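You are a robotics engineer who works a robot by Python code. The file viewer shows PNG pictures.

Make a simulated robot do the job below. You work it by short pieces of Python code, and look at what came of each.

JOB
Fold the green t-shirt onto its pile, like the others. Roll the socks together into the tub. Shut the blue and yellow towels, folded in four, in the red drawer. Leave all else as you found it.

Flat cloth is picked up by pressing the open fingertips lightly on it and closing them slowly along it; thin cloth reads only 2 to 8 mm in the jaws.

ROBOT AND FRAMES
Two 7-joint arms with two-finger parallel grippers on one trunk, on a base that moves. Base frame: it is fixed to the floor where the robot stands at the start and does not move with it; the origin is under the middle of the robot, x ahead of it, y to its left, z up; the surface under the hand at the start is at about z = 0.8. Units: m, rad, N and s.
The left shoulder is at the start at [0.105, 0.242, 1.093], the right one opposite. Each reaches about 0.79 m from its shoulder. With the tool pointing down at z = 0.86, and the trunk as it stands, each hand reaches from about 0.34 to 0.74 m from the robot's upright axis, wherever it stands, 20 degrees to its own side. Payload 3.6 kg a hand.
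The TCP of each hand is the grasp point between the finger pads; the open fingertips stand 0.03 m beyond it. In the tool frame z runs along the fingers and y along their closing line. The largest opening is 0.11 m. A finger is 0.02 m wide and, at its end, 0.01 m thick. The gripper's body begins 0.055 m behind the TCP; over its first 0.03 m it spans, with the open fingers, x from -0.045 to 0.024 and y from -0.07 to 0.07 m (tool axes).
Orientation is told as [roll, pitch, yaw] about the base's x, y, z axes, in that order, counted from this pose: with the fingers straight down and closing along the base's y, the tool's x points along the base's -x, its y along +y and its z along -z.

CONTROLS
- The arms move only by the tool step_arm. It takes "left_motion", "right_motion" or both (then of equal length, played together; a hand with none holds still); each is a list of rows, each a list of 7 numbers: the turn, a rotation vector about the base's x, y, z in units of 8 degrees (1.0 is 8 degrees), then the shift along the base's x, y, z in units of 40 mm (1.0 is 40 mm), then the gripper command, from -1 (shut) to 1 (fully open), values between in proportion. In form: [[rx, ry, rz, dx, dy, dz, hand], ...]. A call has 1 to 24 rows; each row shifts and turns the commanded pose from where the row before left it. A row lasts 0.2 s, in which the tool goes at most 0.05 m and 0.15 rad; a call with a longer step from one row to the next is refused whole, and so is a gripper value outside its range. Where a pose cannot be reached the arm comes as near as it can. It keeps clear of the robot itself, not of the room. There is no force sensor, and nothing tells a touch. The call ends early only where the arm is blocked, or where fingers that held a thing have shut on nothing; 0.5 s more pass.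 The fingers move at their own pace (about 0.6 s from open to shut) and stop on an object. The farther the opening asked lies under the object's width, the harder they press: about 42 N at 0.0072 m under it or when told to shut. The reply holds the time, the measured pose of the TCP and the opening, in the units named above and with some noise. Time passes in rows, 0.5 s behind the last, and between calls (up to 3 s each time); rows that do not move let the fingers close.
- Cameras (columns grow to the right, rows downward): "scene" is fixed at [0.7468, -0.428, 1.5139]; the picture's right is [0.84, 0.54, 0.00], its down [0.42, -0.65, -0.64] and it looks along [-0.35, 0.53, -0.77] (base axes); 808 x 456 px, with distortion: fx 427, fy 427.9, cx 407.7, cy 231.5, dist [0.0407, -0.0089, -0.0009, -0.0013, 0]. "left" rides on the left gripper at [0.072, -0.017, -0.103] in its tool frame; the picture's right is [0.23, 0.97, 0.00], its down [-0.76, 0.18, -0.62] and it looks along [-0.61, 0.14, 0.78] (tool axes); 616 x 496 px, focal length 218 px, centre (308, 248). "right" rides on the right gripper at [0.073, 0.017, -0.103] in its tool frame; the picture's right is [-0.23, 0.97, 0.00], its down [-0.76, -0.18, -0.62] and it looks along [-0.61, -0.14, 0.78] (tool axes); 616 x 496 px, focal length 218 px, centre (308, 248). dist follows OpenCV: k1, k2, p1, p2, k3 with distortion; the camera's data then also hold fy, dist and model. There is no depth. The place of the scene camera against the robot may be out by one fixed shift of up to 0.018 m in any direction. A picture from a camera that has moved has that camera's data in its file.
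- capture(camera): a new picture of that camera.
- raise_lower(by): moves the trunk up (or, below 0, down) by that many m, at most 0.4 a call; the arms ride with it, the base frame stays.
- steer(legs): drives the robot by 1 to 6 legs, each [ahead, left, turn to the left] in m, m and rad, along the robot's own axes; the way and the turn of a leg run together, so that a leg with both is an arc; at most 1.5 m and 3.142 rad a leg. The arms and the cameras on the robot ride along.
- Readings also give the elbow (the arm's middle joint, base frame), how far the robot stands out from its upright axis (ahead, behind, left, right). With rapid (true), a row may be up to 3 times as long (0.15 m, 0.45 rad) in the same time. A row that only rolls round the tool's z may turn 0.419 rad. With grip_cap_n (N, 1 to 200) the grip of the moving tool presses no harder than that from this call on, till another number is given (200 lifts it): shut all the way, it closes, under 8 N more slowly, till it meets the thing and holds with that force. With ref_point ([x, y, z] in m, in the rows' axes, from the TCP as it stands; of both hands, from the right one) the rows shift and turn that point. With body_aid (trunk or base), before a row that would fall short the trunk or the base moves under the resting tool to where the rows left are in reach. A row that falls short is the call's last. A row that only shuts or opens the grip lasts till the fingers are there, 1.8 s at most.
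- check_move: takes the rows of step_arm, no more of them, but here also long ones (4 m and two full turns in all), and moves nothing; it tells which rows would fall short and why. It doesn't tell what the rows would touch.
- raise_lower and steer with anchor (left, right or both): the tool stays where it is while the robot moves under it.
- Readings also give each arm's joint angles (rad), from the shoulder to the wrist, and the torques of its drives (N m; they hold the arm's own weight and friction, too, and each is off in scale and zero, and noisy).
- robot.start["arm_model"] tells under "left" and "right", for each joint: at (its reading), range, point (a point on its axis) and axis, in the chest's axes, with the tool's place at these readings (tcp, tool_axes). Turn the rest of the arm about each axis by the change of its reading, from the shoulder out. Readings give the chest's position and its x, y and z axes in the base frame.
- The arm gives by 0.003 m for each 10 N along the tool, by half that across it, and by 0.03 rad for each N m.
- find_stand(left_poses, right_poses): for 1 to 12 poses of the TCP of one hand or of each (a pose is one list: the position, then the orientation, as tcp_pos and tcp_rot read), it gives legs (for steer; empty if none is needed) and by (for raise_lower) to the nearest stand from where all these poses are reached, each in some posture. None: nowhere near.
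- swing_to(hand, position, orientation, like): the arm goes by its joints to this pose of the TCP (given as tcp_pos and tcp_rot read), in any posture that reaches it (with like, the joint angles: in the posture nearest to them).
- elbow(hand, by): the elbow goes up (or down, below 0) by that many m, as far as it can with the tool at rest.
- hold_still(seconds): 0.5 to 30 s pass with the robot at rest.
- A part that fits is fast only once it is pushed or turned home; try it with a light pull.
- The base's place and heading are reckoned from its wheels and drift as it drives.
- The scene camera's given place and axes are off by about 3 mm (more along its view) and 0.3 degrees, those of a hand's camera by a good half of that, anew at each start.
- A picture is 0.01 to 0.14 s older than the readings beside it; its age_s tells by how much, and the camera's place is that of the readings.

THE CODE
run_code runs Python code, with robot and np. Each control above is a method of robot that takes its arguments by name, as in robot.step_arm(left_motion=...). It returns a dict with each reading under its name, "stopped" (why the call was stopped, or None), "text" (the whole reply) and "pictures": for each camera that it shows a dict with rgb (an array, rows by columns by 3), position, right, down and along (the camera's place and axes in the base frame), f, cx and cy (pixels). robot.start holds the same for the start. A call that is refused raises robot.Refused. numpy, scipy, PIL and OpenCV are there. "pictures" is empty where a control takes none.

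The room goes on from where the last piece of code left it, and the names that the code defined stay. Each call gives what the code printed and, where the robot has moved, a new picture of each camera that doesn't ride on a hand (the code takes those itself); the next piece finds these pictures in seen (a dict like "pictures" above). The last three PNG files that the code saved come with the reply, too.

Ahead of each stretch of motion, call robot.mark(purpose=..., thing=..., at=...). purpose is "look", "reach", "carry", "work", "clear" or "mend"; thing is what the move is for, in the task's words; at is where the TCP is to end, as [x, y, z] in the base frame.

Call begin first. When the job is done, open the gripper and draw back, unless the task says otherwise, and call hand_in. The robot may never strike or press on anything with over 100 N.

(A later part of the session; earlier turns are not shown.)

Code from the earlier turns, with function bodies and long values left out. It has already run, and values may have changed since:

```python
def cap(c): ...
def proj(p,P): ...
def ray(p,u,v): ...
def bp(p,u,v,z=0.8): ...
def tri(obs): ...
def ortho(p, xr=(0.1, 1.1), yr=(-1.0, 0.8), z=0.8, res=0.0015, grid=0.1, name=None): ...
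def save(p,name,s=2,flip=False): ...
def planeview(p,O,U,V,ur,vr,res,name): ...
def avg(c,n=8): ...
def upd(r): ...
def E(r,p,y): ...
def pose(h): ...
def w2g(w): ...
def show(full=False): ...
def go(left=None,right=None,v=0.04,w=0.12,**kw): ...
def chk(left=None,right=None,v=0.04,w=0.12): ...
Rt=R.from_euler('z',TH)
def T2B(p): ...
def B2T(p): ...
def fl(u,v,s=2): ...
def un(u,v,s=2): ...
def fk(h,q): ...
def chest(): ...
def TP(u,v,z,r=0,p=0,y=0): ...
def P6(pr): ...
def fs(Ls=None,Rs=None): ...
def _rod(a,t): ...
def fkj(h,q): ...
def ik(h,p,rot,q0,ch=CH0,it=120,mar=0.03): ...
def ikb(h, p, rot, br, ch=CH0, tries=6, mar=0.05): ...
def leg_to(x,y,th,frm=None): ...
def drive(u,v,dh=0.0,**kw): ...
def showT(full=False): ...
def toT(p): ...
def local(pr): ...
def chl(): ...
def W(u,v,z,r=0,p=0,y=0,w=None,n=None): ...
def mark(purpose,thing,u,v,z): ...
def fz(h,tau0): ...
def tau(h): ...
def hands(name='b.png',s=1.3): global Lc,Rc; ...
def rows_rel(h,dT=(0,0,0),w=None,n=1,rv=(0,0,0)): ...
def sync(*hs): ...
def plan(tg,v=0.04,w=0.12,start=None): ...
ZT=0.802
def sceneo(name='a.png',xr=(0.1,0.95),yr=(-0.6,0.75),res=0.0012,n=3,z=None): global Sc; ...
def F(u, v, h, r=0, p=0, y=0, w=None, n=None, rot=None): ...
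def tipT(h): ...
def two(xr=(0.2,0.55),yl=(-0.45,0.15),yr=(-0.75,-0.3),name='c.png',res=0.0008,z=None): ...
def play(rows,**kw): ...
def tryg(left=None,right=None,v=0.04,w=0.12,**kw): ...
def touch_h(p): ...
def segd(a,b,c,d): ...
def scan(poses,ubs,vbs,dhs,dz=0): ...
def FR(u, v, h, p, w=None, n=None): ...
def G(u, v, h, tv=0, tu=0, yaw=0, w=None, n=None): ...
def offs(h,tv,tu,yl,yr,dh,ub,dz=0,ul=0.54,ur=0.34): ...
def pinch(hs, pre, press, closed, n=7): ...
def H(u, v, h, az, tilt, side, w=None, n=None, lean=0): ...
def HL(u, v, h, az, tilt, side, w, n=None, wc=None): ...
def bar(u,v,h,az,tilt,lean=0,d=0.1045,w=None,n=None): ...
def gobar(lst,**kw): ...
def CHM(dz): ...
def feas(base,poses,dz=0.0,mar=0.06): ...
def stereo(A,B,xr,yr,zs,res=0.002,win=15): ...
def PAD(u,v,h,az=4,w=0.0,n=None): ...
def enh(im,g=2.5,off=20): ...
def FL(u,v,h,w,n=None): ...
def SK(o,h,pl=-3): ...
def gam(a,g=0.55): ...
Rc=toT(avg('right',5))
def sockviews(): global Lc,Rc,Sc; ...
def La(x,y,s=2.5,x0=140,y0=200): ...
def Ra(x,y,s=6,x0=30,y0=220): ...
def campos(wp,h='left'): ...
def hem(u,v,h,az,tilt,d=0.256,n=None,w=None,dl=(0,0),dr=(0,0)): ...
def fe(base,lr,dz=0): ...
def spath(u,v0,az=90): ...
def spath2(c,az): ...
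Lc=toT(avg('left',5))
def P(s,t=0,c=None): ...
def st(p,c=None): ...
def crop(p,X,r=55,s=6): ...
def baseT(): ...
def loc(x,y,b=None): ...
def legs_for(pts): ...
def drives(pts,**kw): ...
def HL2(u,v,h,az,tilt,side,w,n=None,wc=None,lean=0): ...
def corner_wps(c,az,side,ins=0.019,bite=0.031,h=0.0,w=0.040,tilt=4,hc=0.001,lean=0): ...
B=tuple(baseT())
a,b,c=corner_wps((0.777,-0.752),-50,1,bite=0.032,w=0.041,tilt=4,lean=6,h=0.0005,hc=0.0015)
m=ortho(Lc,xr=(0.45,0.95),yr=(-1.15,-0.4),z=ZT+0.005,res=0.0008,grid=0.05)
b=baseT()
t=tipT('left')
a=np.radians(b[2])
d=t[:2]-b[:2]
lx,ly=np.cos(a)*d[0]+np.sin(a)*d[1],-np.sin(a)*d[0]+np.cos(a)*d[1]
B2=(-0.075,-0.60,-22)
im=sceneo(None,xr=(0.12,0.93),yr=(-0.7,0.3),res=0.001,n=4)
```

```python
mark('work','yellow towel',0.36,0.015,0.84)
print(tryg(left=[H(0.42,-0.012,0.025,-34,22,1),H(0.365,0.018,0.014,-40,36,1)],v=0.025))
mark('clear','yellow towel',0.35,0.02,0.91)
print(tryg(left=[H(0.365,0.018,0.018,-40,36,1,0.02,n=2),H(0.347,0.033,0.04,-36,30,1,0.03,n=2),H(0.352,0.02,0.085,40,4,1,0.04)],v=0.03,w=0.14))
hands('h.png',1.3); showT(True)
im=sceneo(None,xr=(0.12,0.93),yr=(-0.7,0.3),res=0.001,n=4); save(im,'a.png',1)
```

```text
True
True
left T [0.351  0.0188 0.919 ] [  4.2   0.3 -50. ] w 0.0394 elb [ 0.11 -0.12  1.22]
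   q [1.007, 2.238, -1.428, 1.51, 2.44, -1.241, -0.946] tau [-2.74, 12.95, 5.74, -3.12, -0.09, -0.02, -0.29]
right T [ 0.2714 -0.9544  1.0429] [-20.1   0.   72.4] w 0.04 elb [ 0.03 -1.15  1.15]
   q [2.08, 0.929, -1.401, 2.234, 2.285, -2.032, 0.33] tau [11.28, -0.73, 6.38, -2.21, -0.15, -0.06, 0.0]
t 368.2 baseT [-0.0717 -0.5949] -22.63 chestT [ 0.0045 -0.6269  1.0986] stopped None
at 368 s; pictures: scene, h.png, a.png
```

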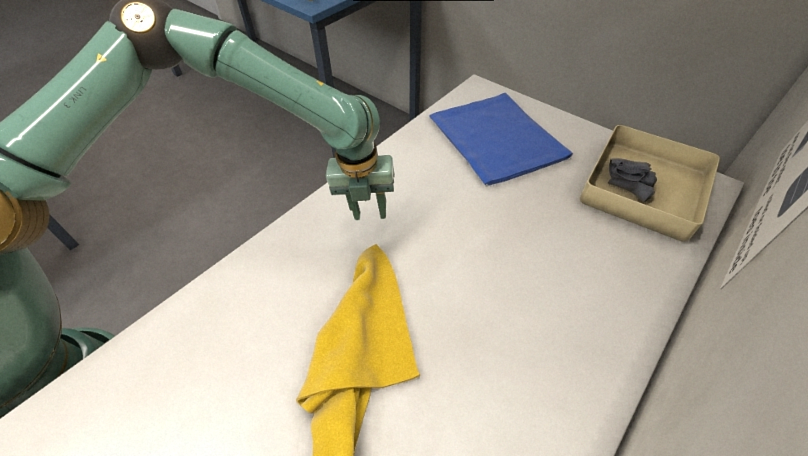

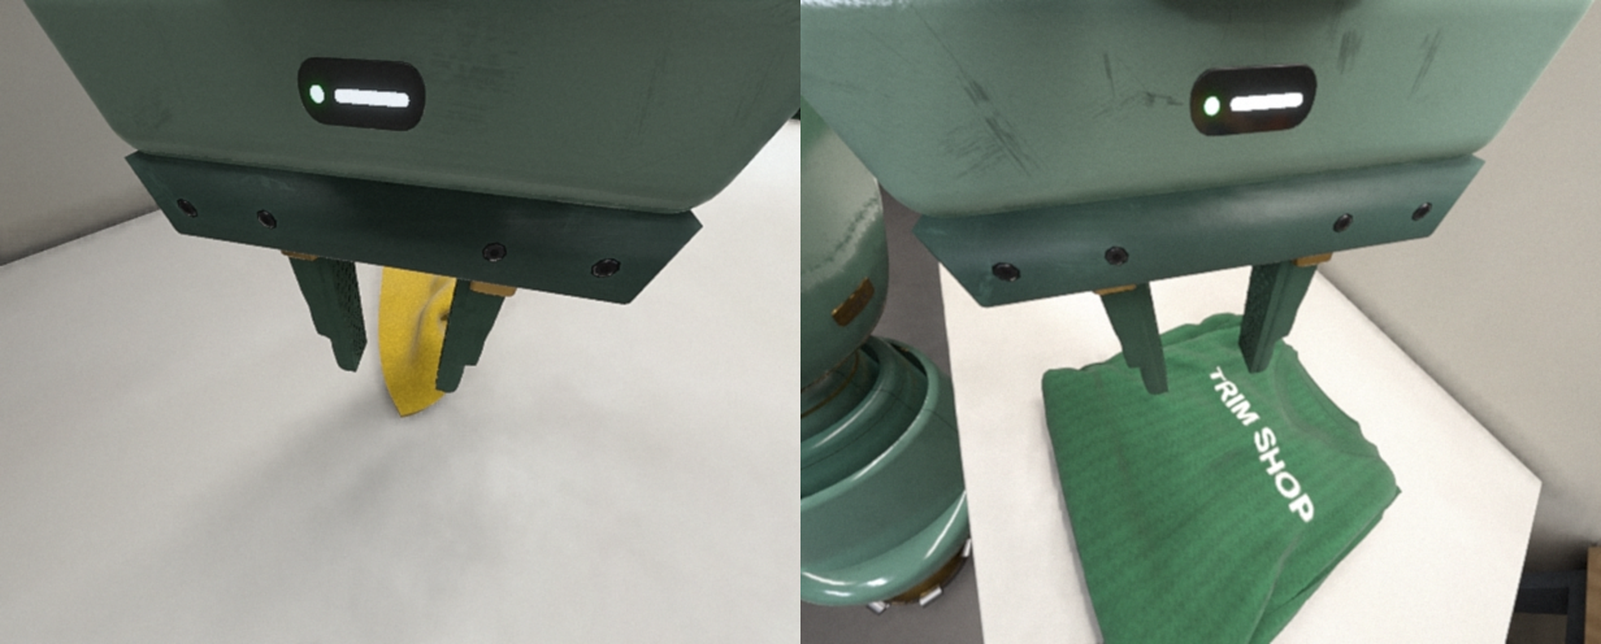

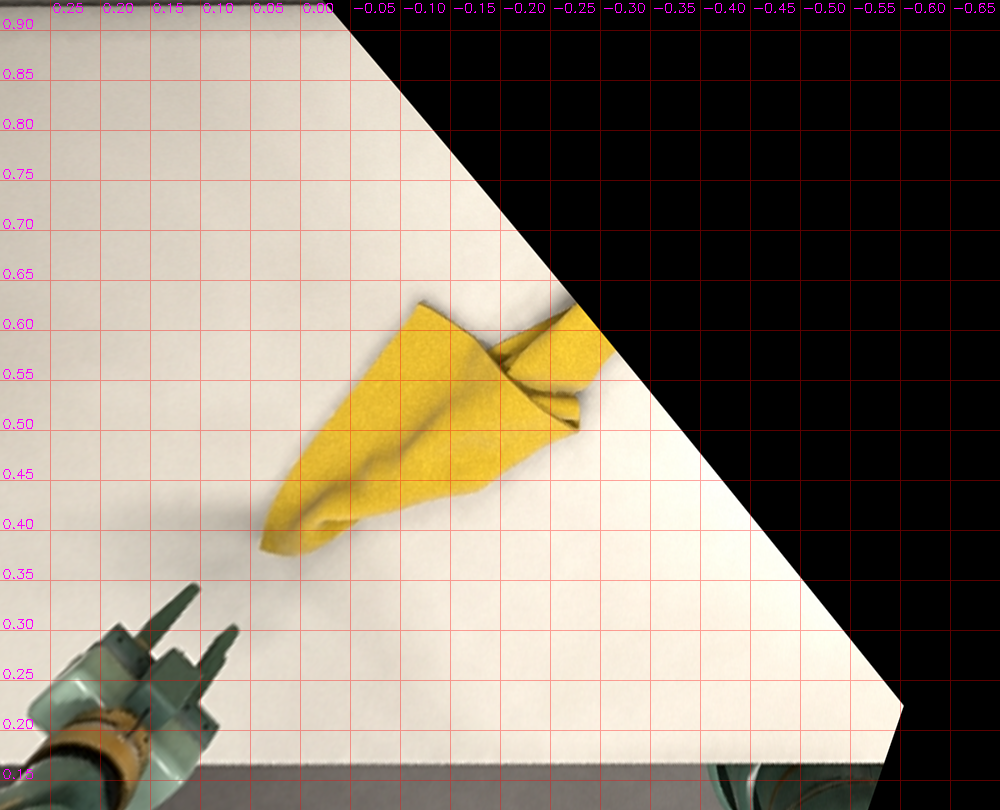

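```python
b=baseT()
mark('reach','yellow towel',0.60,-0.135,0.93)
print(tryg(right=[H(*loc(0.58,-0.39),0.18,b[2]+8,14,-1,0.04)],v=0.04))
r=drives([(-0.108,-0.45,10),(-0.088,-0.305,47)],anchor='left')
hands('h.png',1.3); showT(True)
im=sceneo(None,xr=(0.12,0.93),yr=(-0.7,0.3),res=0.001,n=4); save(im,'a.png',1)
two((0.28,0.72),(-0.25,0.15),(-0.3,0.1),'c.png',res=0.0006,z=ZT+0.003)
```

```text
True
left T [0.3496 0.022  0.9189] [  3.7   0.3 -49.9] w 0.0394 elb [0.06 0.02 1.19]
   q [0.525, 1.908, -0.546, 1.796, 2.21, -1.459, -0.309] tau [3.81, 14.86, 7.43, -1.45, -0.17, 0.02, -0.14]
right T [ 0.4565 -0.9486  1.0127] [-14.1  -0.   93.3] w 0.04 elb [ 0.15 -1.04  1.11]
   q [1.831, 1.086, -1.265, 1.581, 2.182, -2.042, -0.541] tau [13.26, 0.58, 7.52, 0.07, 0.08, 0.12, -0.02]
t 373.4 baseT [-0.0835 -0.5136] -4.53 chestT [ 0.0004 -0.5178  1.0983] stopped None
at 373 s; pictures: scene, h.png, a.png, c.png
```

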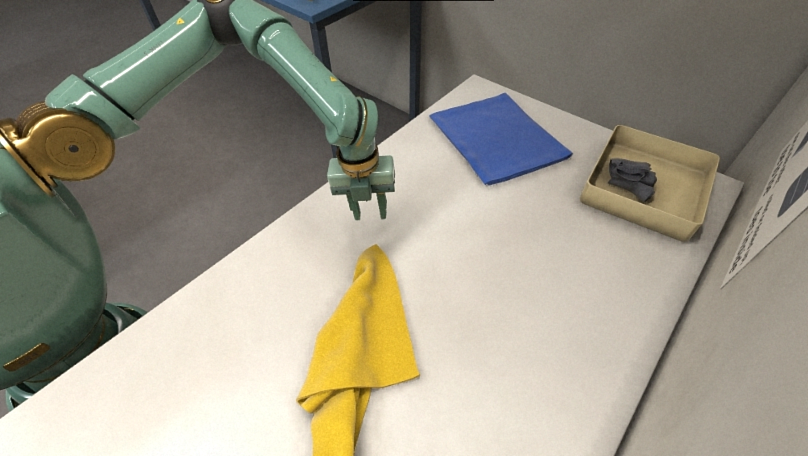

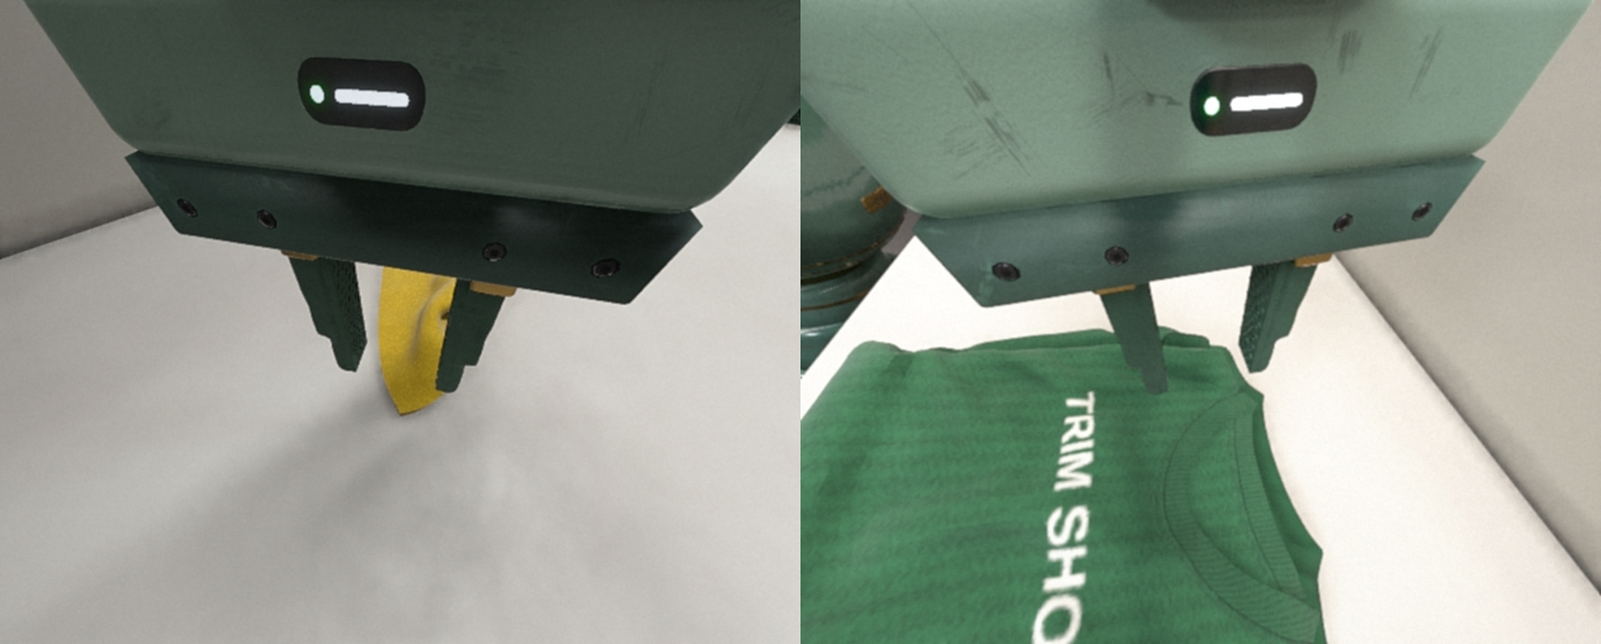

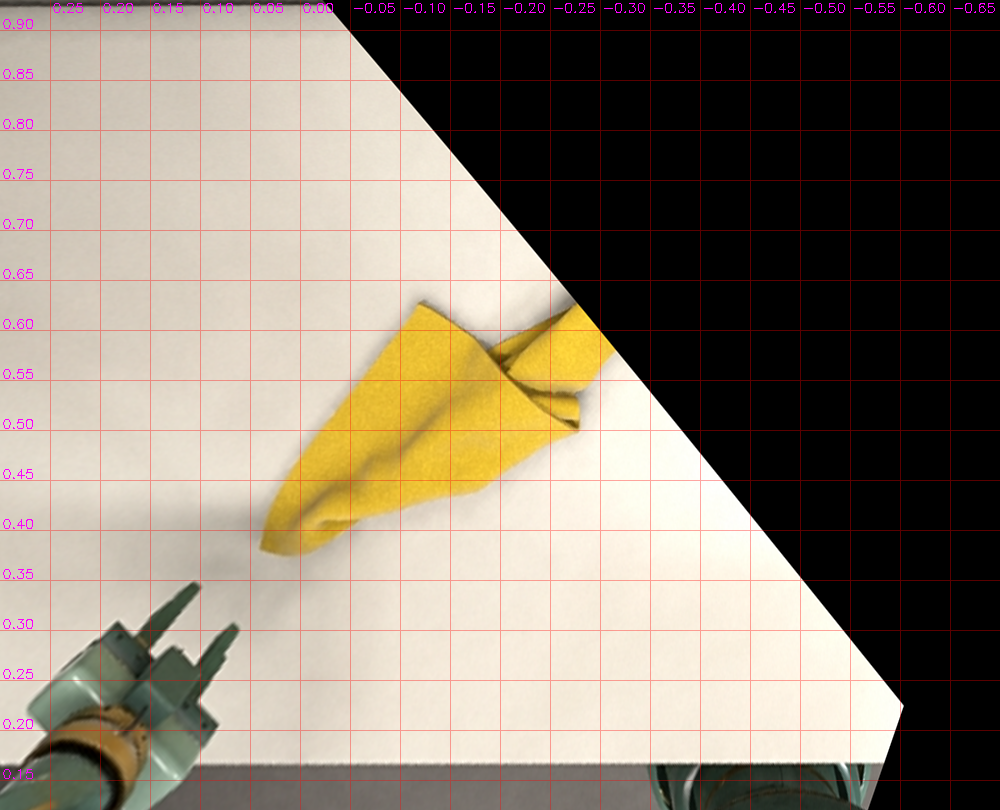

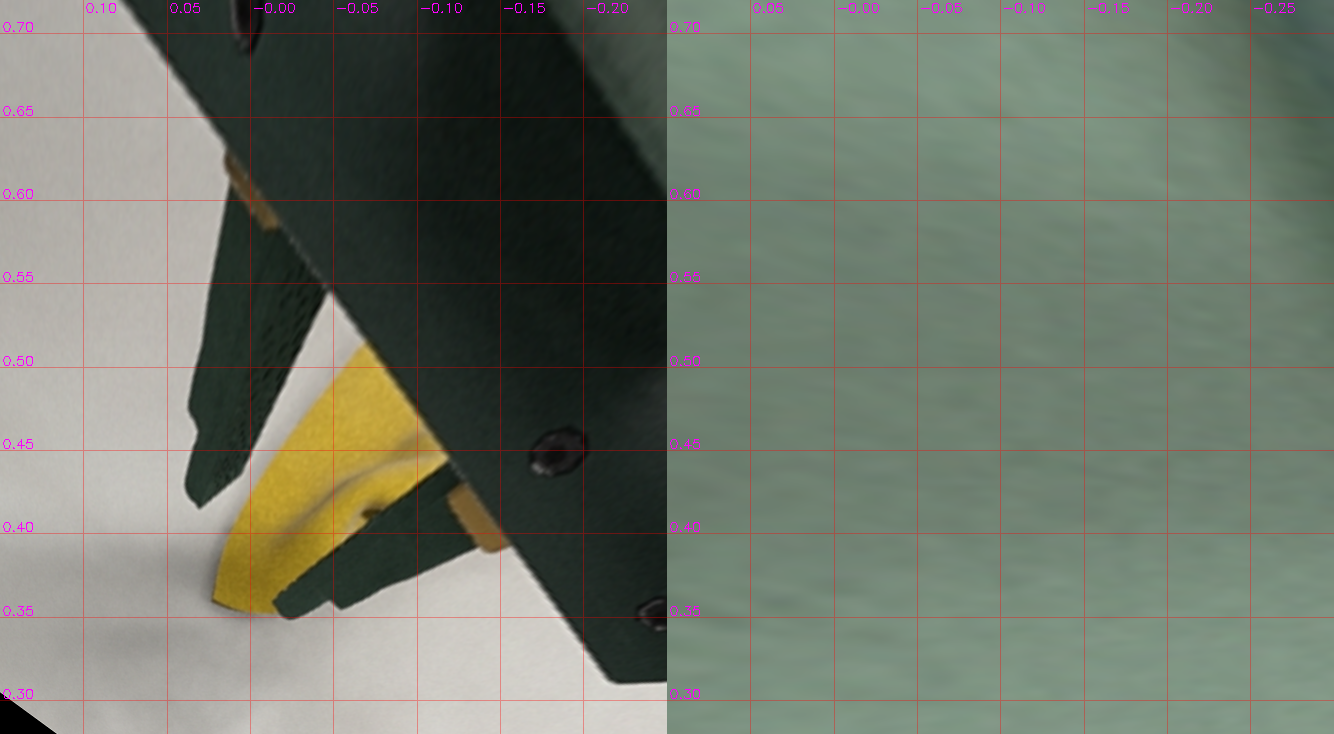

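```python
print(r['text']); print(robot.start['arm_model']['left'])
```

```text
time: 373.4
left_tcp_pos: [0.3497, -0.0197, 0.9189]
left_tcp_rot: [0.065, 0.005, -0.99]
left_width: 0.0394
left_joint angles: [0.525, 1.908, -0.546, 1.796, 2.21, -1.459, -0.309]
left_joint torques: [3.81, 14.86, 7.43, -1.45, -0.17, 0.02, -0.14]
left_elbow: [0.0627, 0.0129, 1.1861]
right_tcp_pos: [0.3407, -0.9961, 1.0127]
right_tcp_rot: [-0.246, 0.0, 1.51]
right_width: 0.04
right_joint angles: [1.831, 1.086, -1.265, 1.581, 2.182, -2.042, -0.541]
right_joint torques: [13.26, 0.58, 7.52, 0.07, 0.08, 0.12, -0.02]
right_elbow: [0.0252, -1.046, 1.106]
trunk travel left (down, up): [-0.212, 0.551]
robot x, y, heading: [-0.1439, -0.5001, -0.198]
stands out: [0.62, 0.31, 0.62, 0.57]
chest position: [-0.0611, -0.5142, 1.0983]
chest axes: [[0.9521, -0.1918, -0.2384], [0.1975, 0.9803, 0.0], [0.2337, -0.0471, 0.9712]]
cut short: leg 1
{'at': [2.23123, 0.5606, -1.67255, 2.13838, 2.50385, -1.80764, 2.1101], 'range': [[-1.15192, 2.96706], [-0.40143, 2.56563], [-2.56563, 2.56563], [0.03491, 2.51327], [-2.86234, 2.86234], [-2.86234, 2.86234], [-3.00197, 3.00197]], 'point': [[0.0193, 0.1737, 0.0001], [0.0193, 0.2418, 0.0001], [0.0819, 0.2915, 0.0488], [0.2419, 0.3831, 0.1695], [0.27, 0.2911, 0.1794], [0.2789, 0.096, 0.165], [0.292, 0.0965, 0.1116]], 'axis': [[0.0, -1.0, 0.0], [-0.614, 0.0, 0.7893], [-0.6685, -0.5317, -0.5199], [0.5681, 0.0861, -0.8184], [-0.0453, 0.9963, 0.0733], [-0.8415, 0.4408, 0.3123], [-0.2379, -0.0077, 0.9713]], 'slides': [False, False, False, False, False, False, False], 'tcp': [0.3241, 0.0975, -0.0195], 'tool_axes': [[-0.9713, 0.0, -0.2379], [-0.0018, 1.0, 0.0075], [0.2379, 0.0077, -0.9713]]}
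at 373 s; pictures: none, as the robot has not moved
```

```python
r=drives([(-0.088,-0.305,47)],anchor='left'); print([l for l in r['text'].split('\n') if 'short' in l])
hands('h.png',1.3); showT(True)
```

```text
['cut short: leg 1']
left T [0.3492 0.0231 0.9184] [  3.7   0.1 -49.7] w 0.0394 elb [0.06 0.04 1.16]
   q [0.374, 1.815, -0.3, 1.827, 2.178, -1.571, -0.185] tau [4.97, 14.75, 7.89, -0.55, -0.14, -0.01, -0.21]
right T [ 0.4857 -0.9056  1.0126] [-14.1   0.   96.5] w 0.04 elb [ 0.18 -1.01  1.11]
   q [1.831, 1.086, -1.265, 1.581, 2.182, -2.042, -0.541] tau [13.23, 0.52, 7.47, -0.03, 0.09, 0.1, 0.0]
t 374.8 baseT [-0.0807 -0.4953] -1.43 chestT [ 0.0062 -0.5007  1.0983] stopped None
at 375 s; pictures: scene, h.png
```

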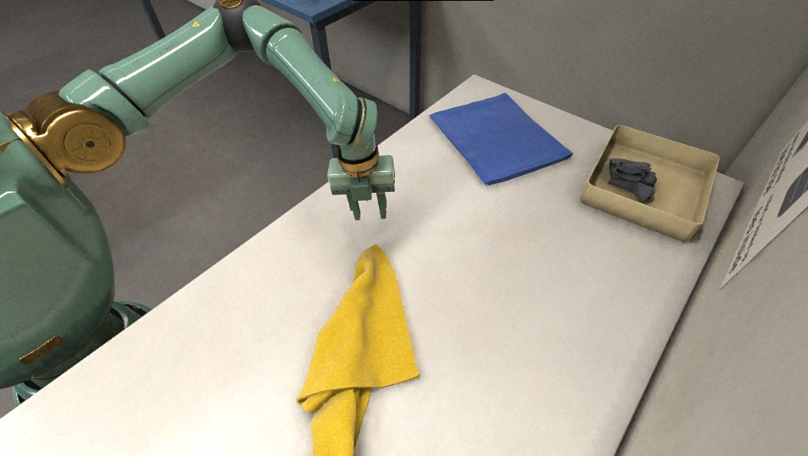

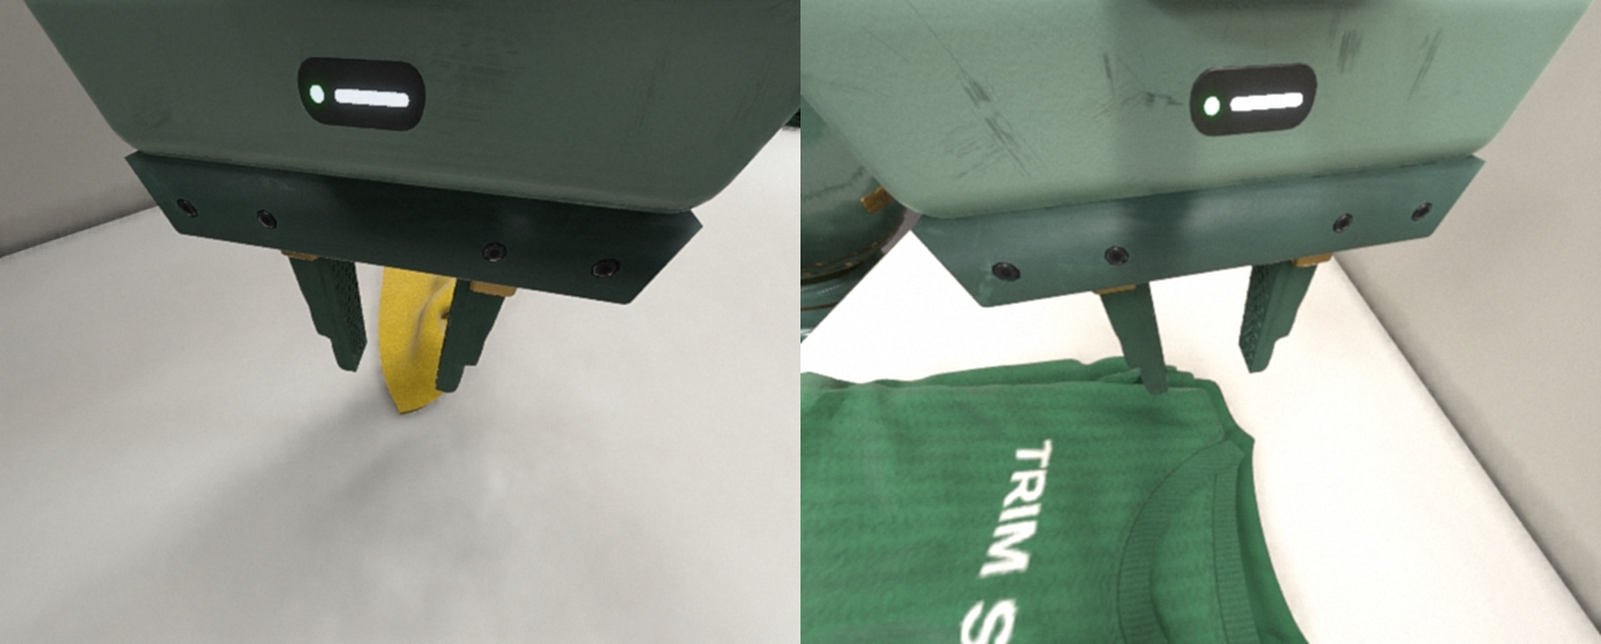

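```python
b=baseT()
mark('reach','yellow towel',0.37,0.01,0.95)
print(tryg(left=[H(*loc(0.52,0.25),0.12,b[2]+30,8,1,0.04),H(*loc(0.535,-0.10),0.125,b[2]+18,10,1,0.04)],v=0.048))
showT(True)
r=drives([(-0.092,-0.305,47)])
hands('h.png',1.3); showT(True)
im=sceneo(None,xr=(0.12,0.93),yr=(-0.7,0.3),res=0.001,n=4); save(im,'a.png',1)
two((0.28,0.72),(-0.25,0.15),(-0.3,0.1),'c.png',res=0.0006,z=ZT+0.003)
```

```text
True
left T [ 0.4479 -0.6115  0.9586] [  9.8   0.  -73.3] w 0.0394 elb [ 0.33 -0.35  1.1 ]
   q [1.831, -0.164, -1.408, 1.189, 2.107, -2.159, 0.82] tau [13.23, 1.02, 6.94, 0.94, -0.29, -0.03, -0.24]
right T [ 0.4855 -0.9063  1.0124] [-14.2  -0.1  96.4] w 0.04 elb [ 0.18 -1.01  1.1 ]
   q [1.831, 1.086, -1.264, 1.581, 2.185, -2.046, -0.539] tau [13.34, 0.28, 7.33, 0.05, 0.05, 0.14, -0.01]
t 380.4 baseT [-0.0808 -0.4954] -1.43 chestT [ 0.0066 -0.5013  1.0976] stopped None
left T [0.342  0.0156 0.9586] [  9.8  -0.1 -24.7] w 0.0394 elb [0.07 0.1  1.1 ]
   q [1.829, -0.164, -1.408, 1.19, 2.107, -2.159, 0.82] tau [14.1, 0.64, 6.59, 0.65, -0.26, -0.19, -0.14]
right T [ 0.5878 -0.151   1.0126] [-14.1  -0.1 145. ] w 0.04 elb [ 0.47 -0.45  1.11]
   q [1.831, 1.086, -1.264, 1.581, 2.185, -2.047, -0.539] tau [12.85, 0.44, 7.67, 0.21, 0.04, 0.23, -0.05]
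t 383.1 baseT [-0.0904 -0.3038] 47.15 chestT [-0.0324 -0.2425  1.0978] stopped None
at 383 s; pictures: scene, h.png, a.png, c.png
```

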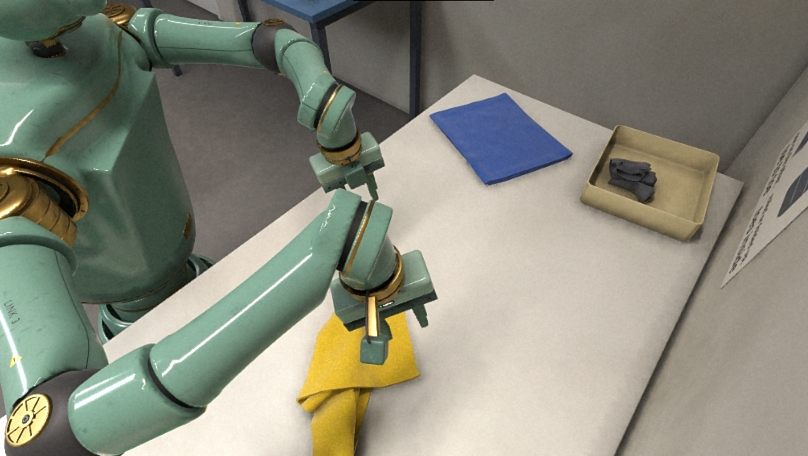

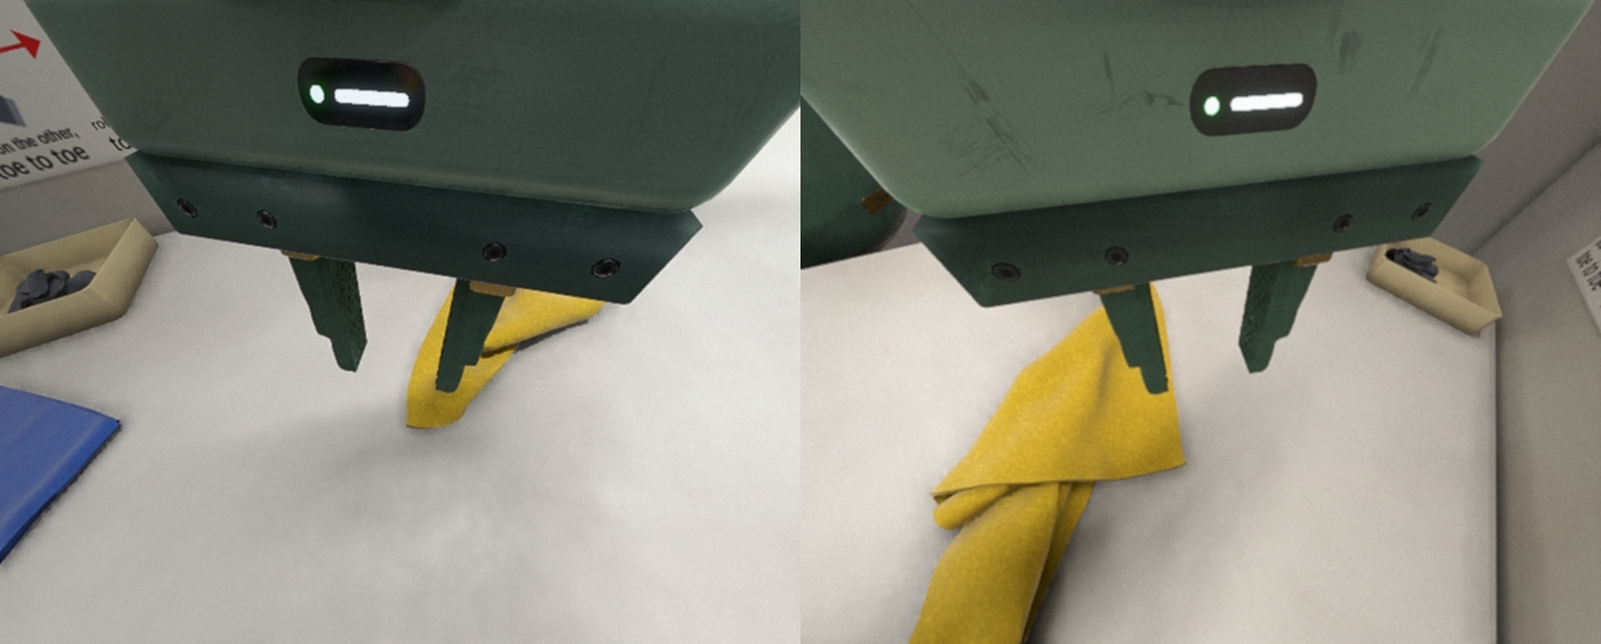

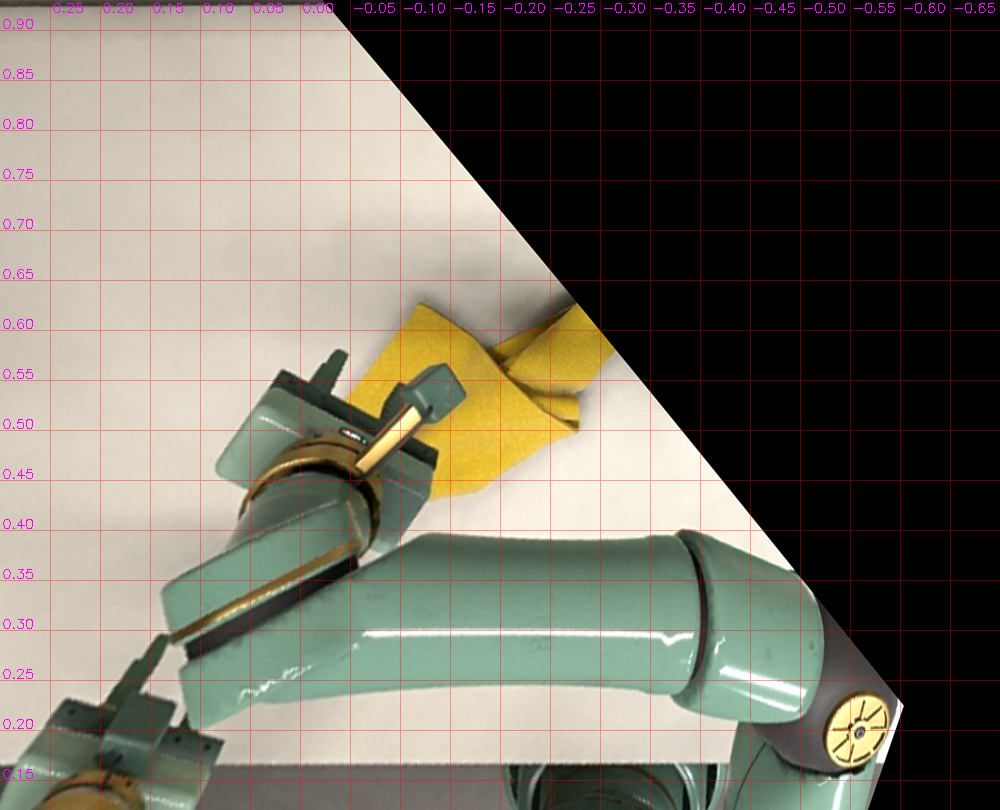

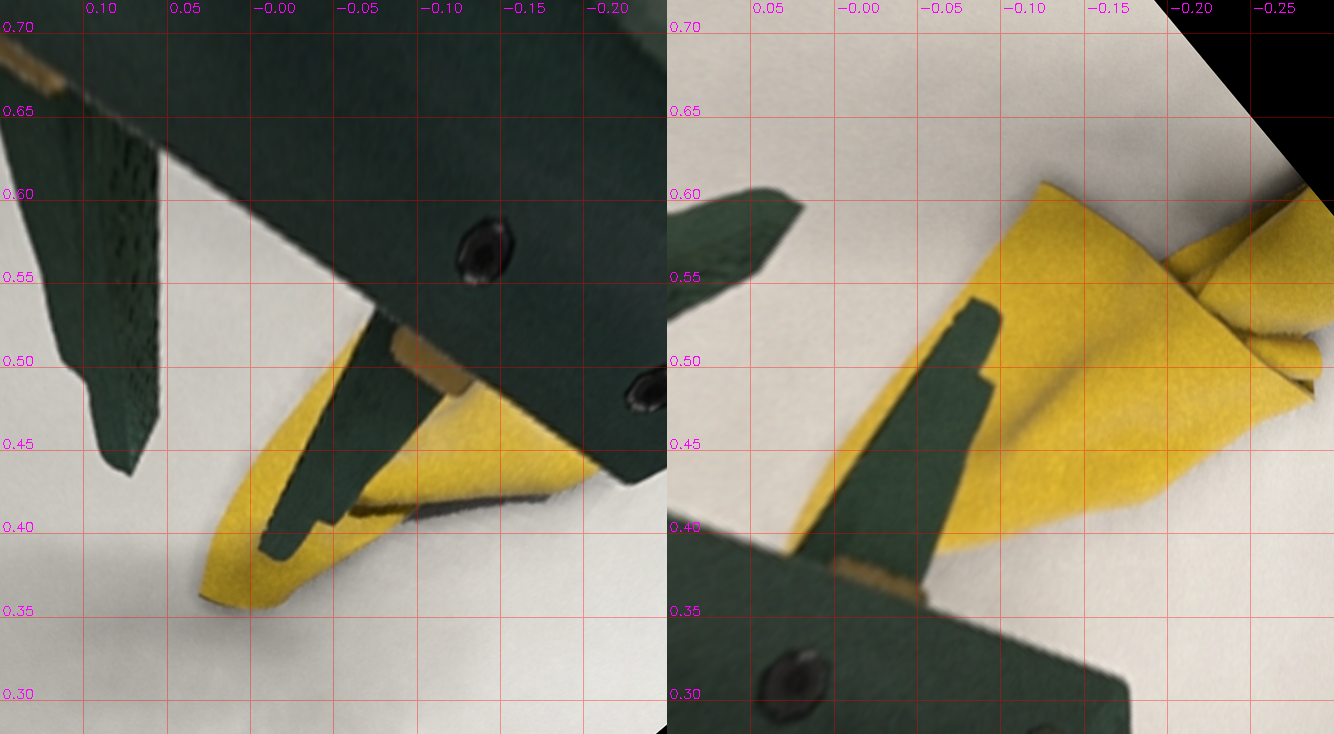

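```python
B=tuple(baseT())
aL,bL,cL=corner_wps((0.363,0.031),255,-1,ins=0.018,bite=0.033,w=0.042,tilt=1,h=0.0005,hc=0.001,lean=4)
aR,bR,cR=corner_wps((0.611,-0.126),235,1,ins=0.019,bite=0.033,w=0.042,tilt=2,h=-0.0005,hc=0.0)
print([feas(B,{'left':x,'right':y},mar=0.04)[:2] for x,y in ((aL[0],aR[0]),(bL,bR),(cL,cR))])
print((Rt.inv()*bL[1]).apply([0,0,-1]))
mark('reach','yellow towel',0.375,0.0,0.835)
print(pinch(['left','right'],{'left':aL,'right':aR},{'left':bL,'right':bR},{'left':cL,'right':cR},n=7))
hands('h.png',1.3); showT(); print(tipT('left'),tipT('right'),np.linalg.norm((tipT('left')-tipT('right'))[:2]))
save(np.hstack([gam(Lc['rgb'][::-1,::-1][220:380,210:410],0.9),gam(Rc['rgb'][::-1,::-1][220:380,210:410],0.9)]),'b.png',4)
```

```text
[(True, np.float64(0.25552107453451073)), (True, np.float64(0.25554023445617735)), (True, np.float64(0.24949967328742884))]
[ 0.0629 -0.0349 -0.9974]
press {'left': (array([-1.3,  0.7,  4. ]), array([0.377 , 0.0144, 0.0029])), 'right': (array([ 0.5, -1.4,  2.9]), array([ 0.5887, -0.126 ,  0.0022]))}
closed {'left': (array([-1.6,  2.2,  7.1]), 0.0065), 'right': (array([-0.3,  0.3,  7. ]), 0.0062)}
True
left T [ 0.3704 -0.0009  0.8372] [ -0.9  -4.2 -15.2] w 0.0065 elb [0.08 0.07 1.03]
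right T [ 0.579  -0.1386  0.8369] [  1.9   0.2 145. ] w 0.0062 elb [ 0.47 -0.4   1.04]
t 387.7 baseT [-0.0903 -0.304 ] 47.04 chestT [-0.0333 -0.2427  1.0977] stopped None
[ 0.3724 -0.002   0.0033] [ 0.5785 -0.1395  0.0029] 0.2477357487798702
at 388 s; pictures: scene, h.png, b.png
```

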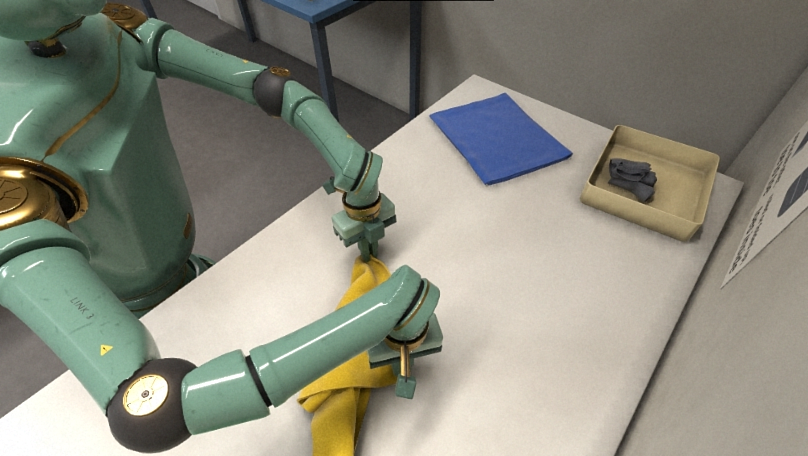

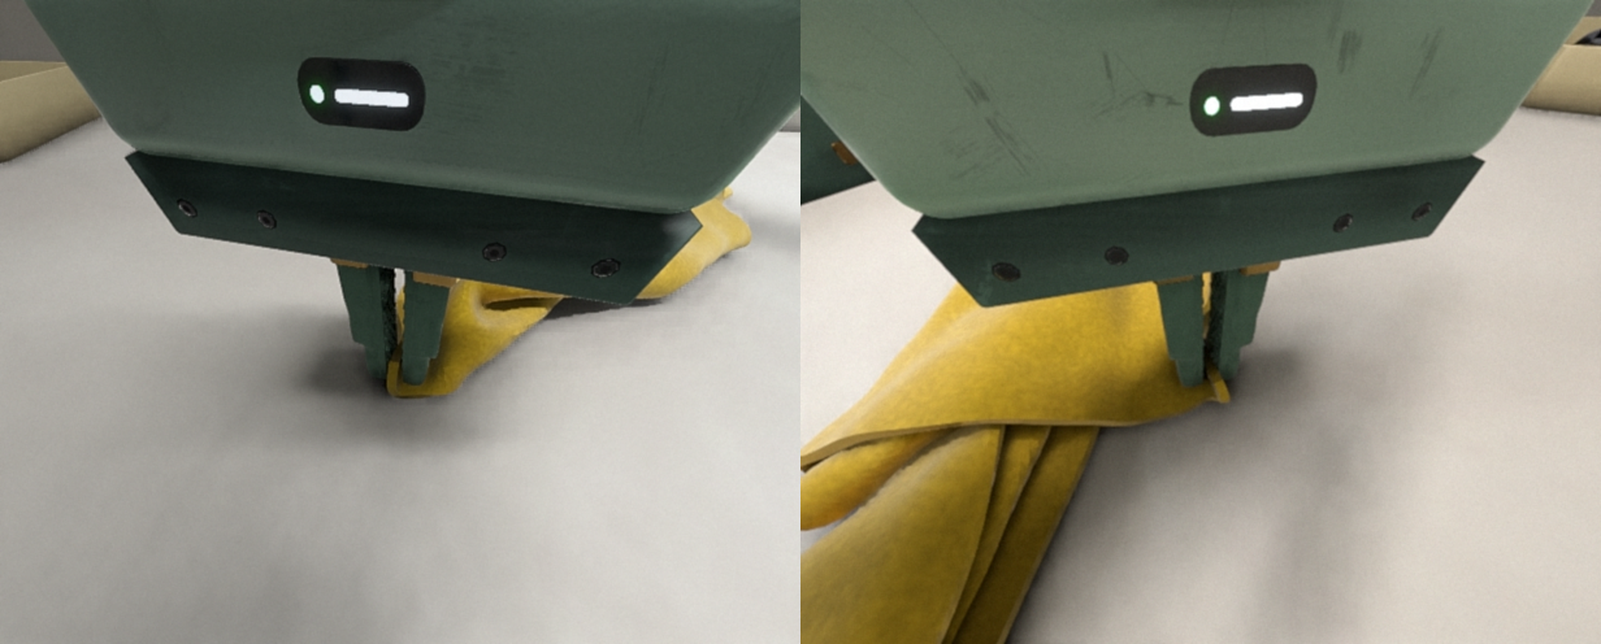

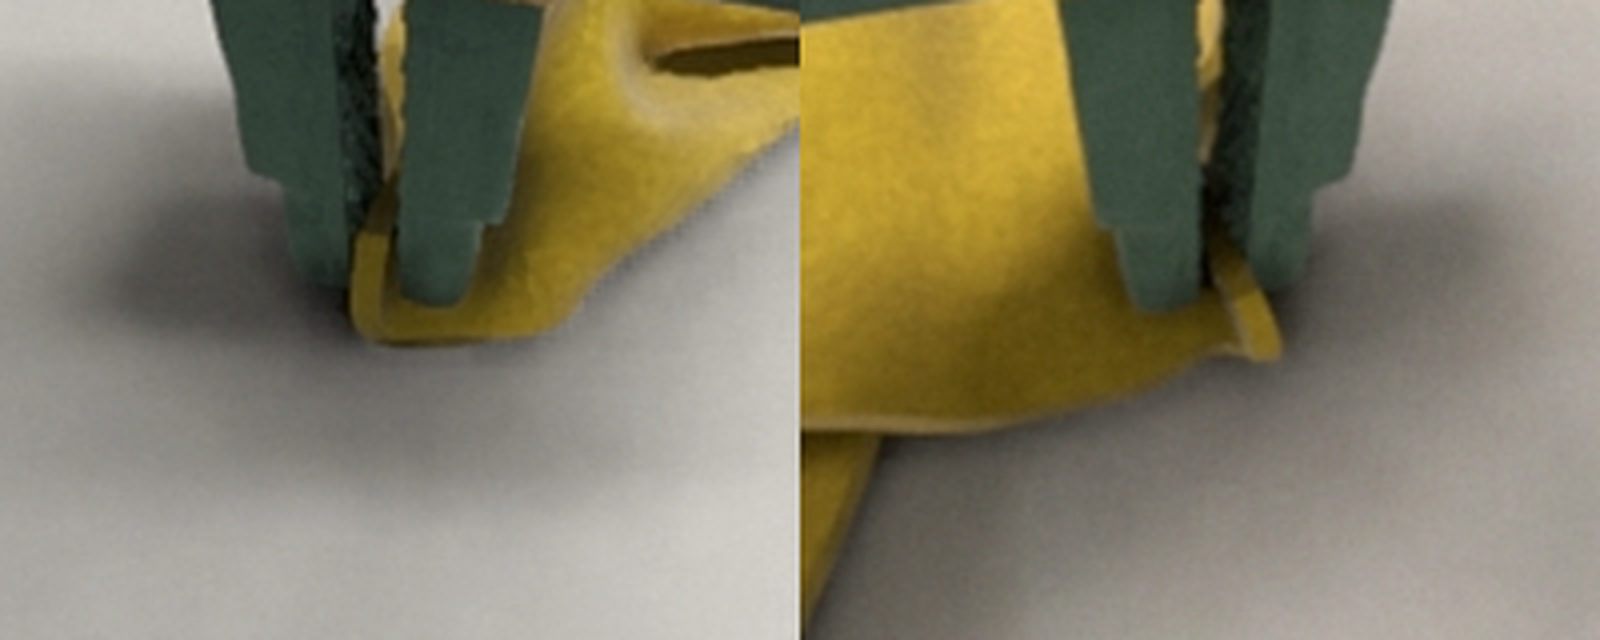

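```python
CY=np.array([0.380,0.14])
mark('work','yellow towel',0.19,0.03,1.39)
print(gobar([hem(0.47,-0.068,0.07,59,14,d=0.254),hem(0.445,-0.065,0.27,60,38),hem(0.375,-0.045,0.47,63,50),hem(*P(-0.045,c=CY),0.565,65,54)],v=0.04))
hands('h.png',1.3); showT()
Sc=toT(avg('scene',4)); save(Sc,'a.png',1.6)
```

```text
True
left T [0.1816 0.0182 1.3865] [ 54.1  -0.1 -25.2] w 0.0025 elb [-0.09  0.03  1.37]
right T [ 0.4139 -0.0907  1.3872] [-53.8   0.1 155. ] w 0.0028 elb [ 0.42 -0.38  1.26]
t 391.8 baseT [-0.0904 -0.304 ] 47.04 chestT [-0.0331 -0.2427  1.0981] stopped None
at 395 s; pictures: scene, h.png, a.png
```

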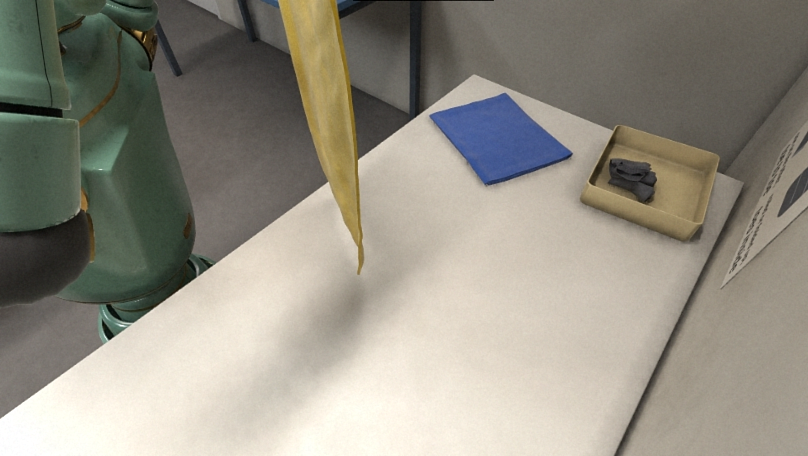

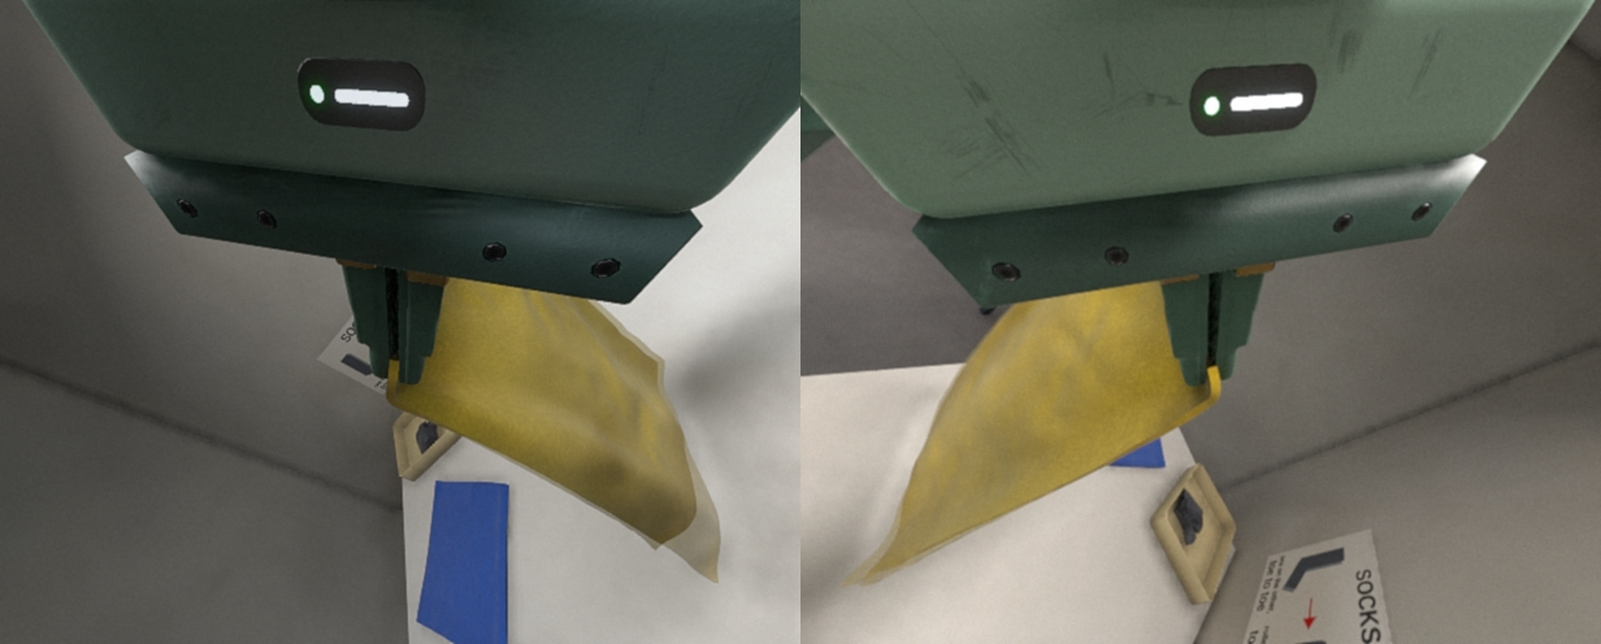

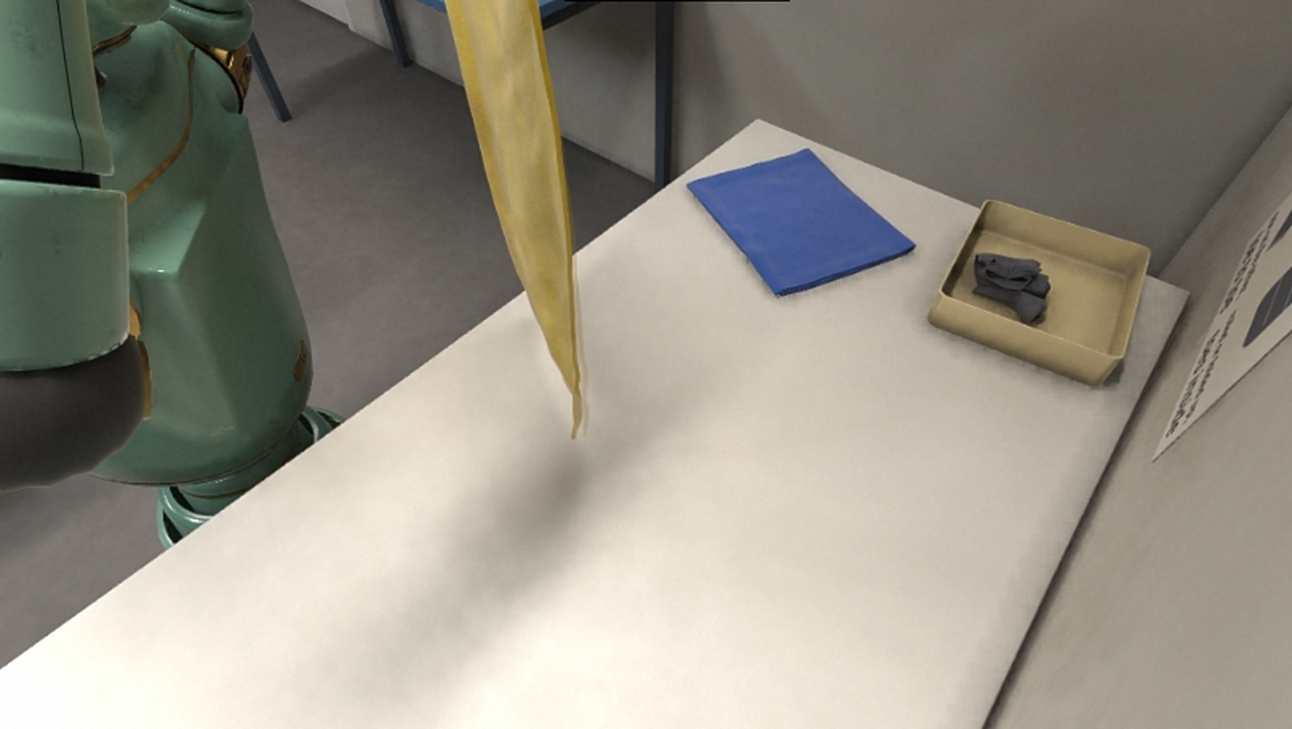

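```python
hands('h.png',1.3); Sc=toT(avg('scene',3)); save(Sc['rgb'][150:330,270:450],'a.png',4)
print([bp(Rc,*fl(x-800,y,1.3),ZT).round(3) for x,y in [(802,374),(965,364)]])
```

```text
[array([ 0.147, -0.077,  0.802]), array([0.152, 0.122, 0.802])]
at 395 s; pictures: h.png, a.png
```

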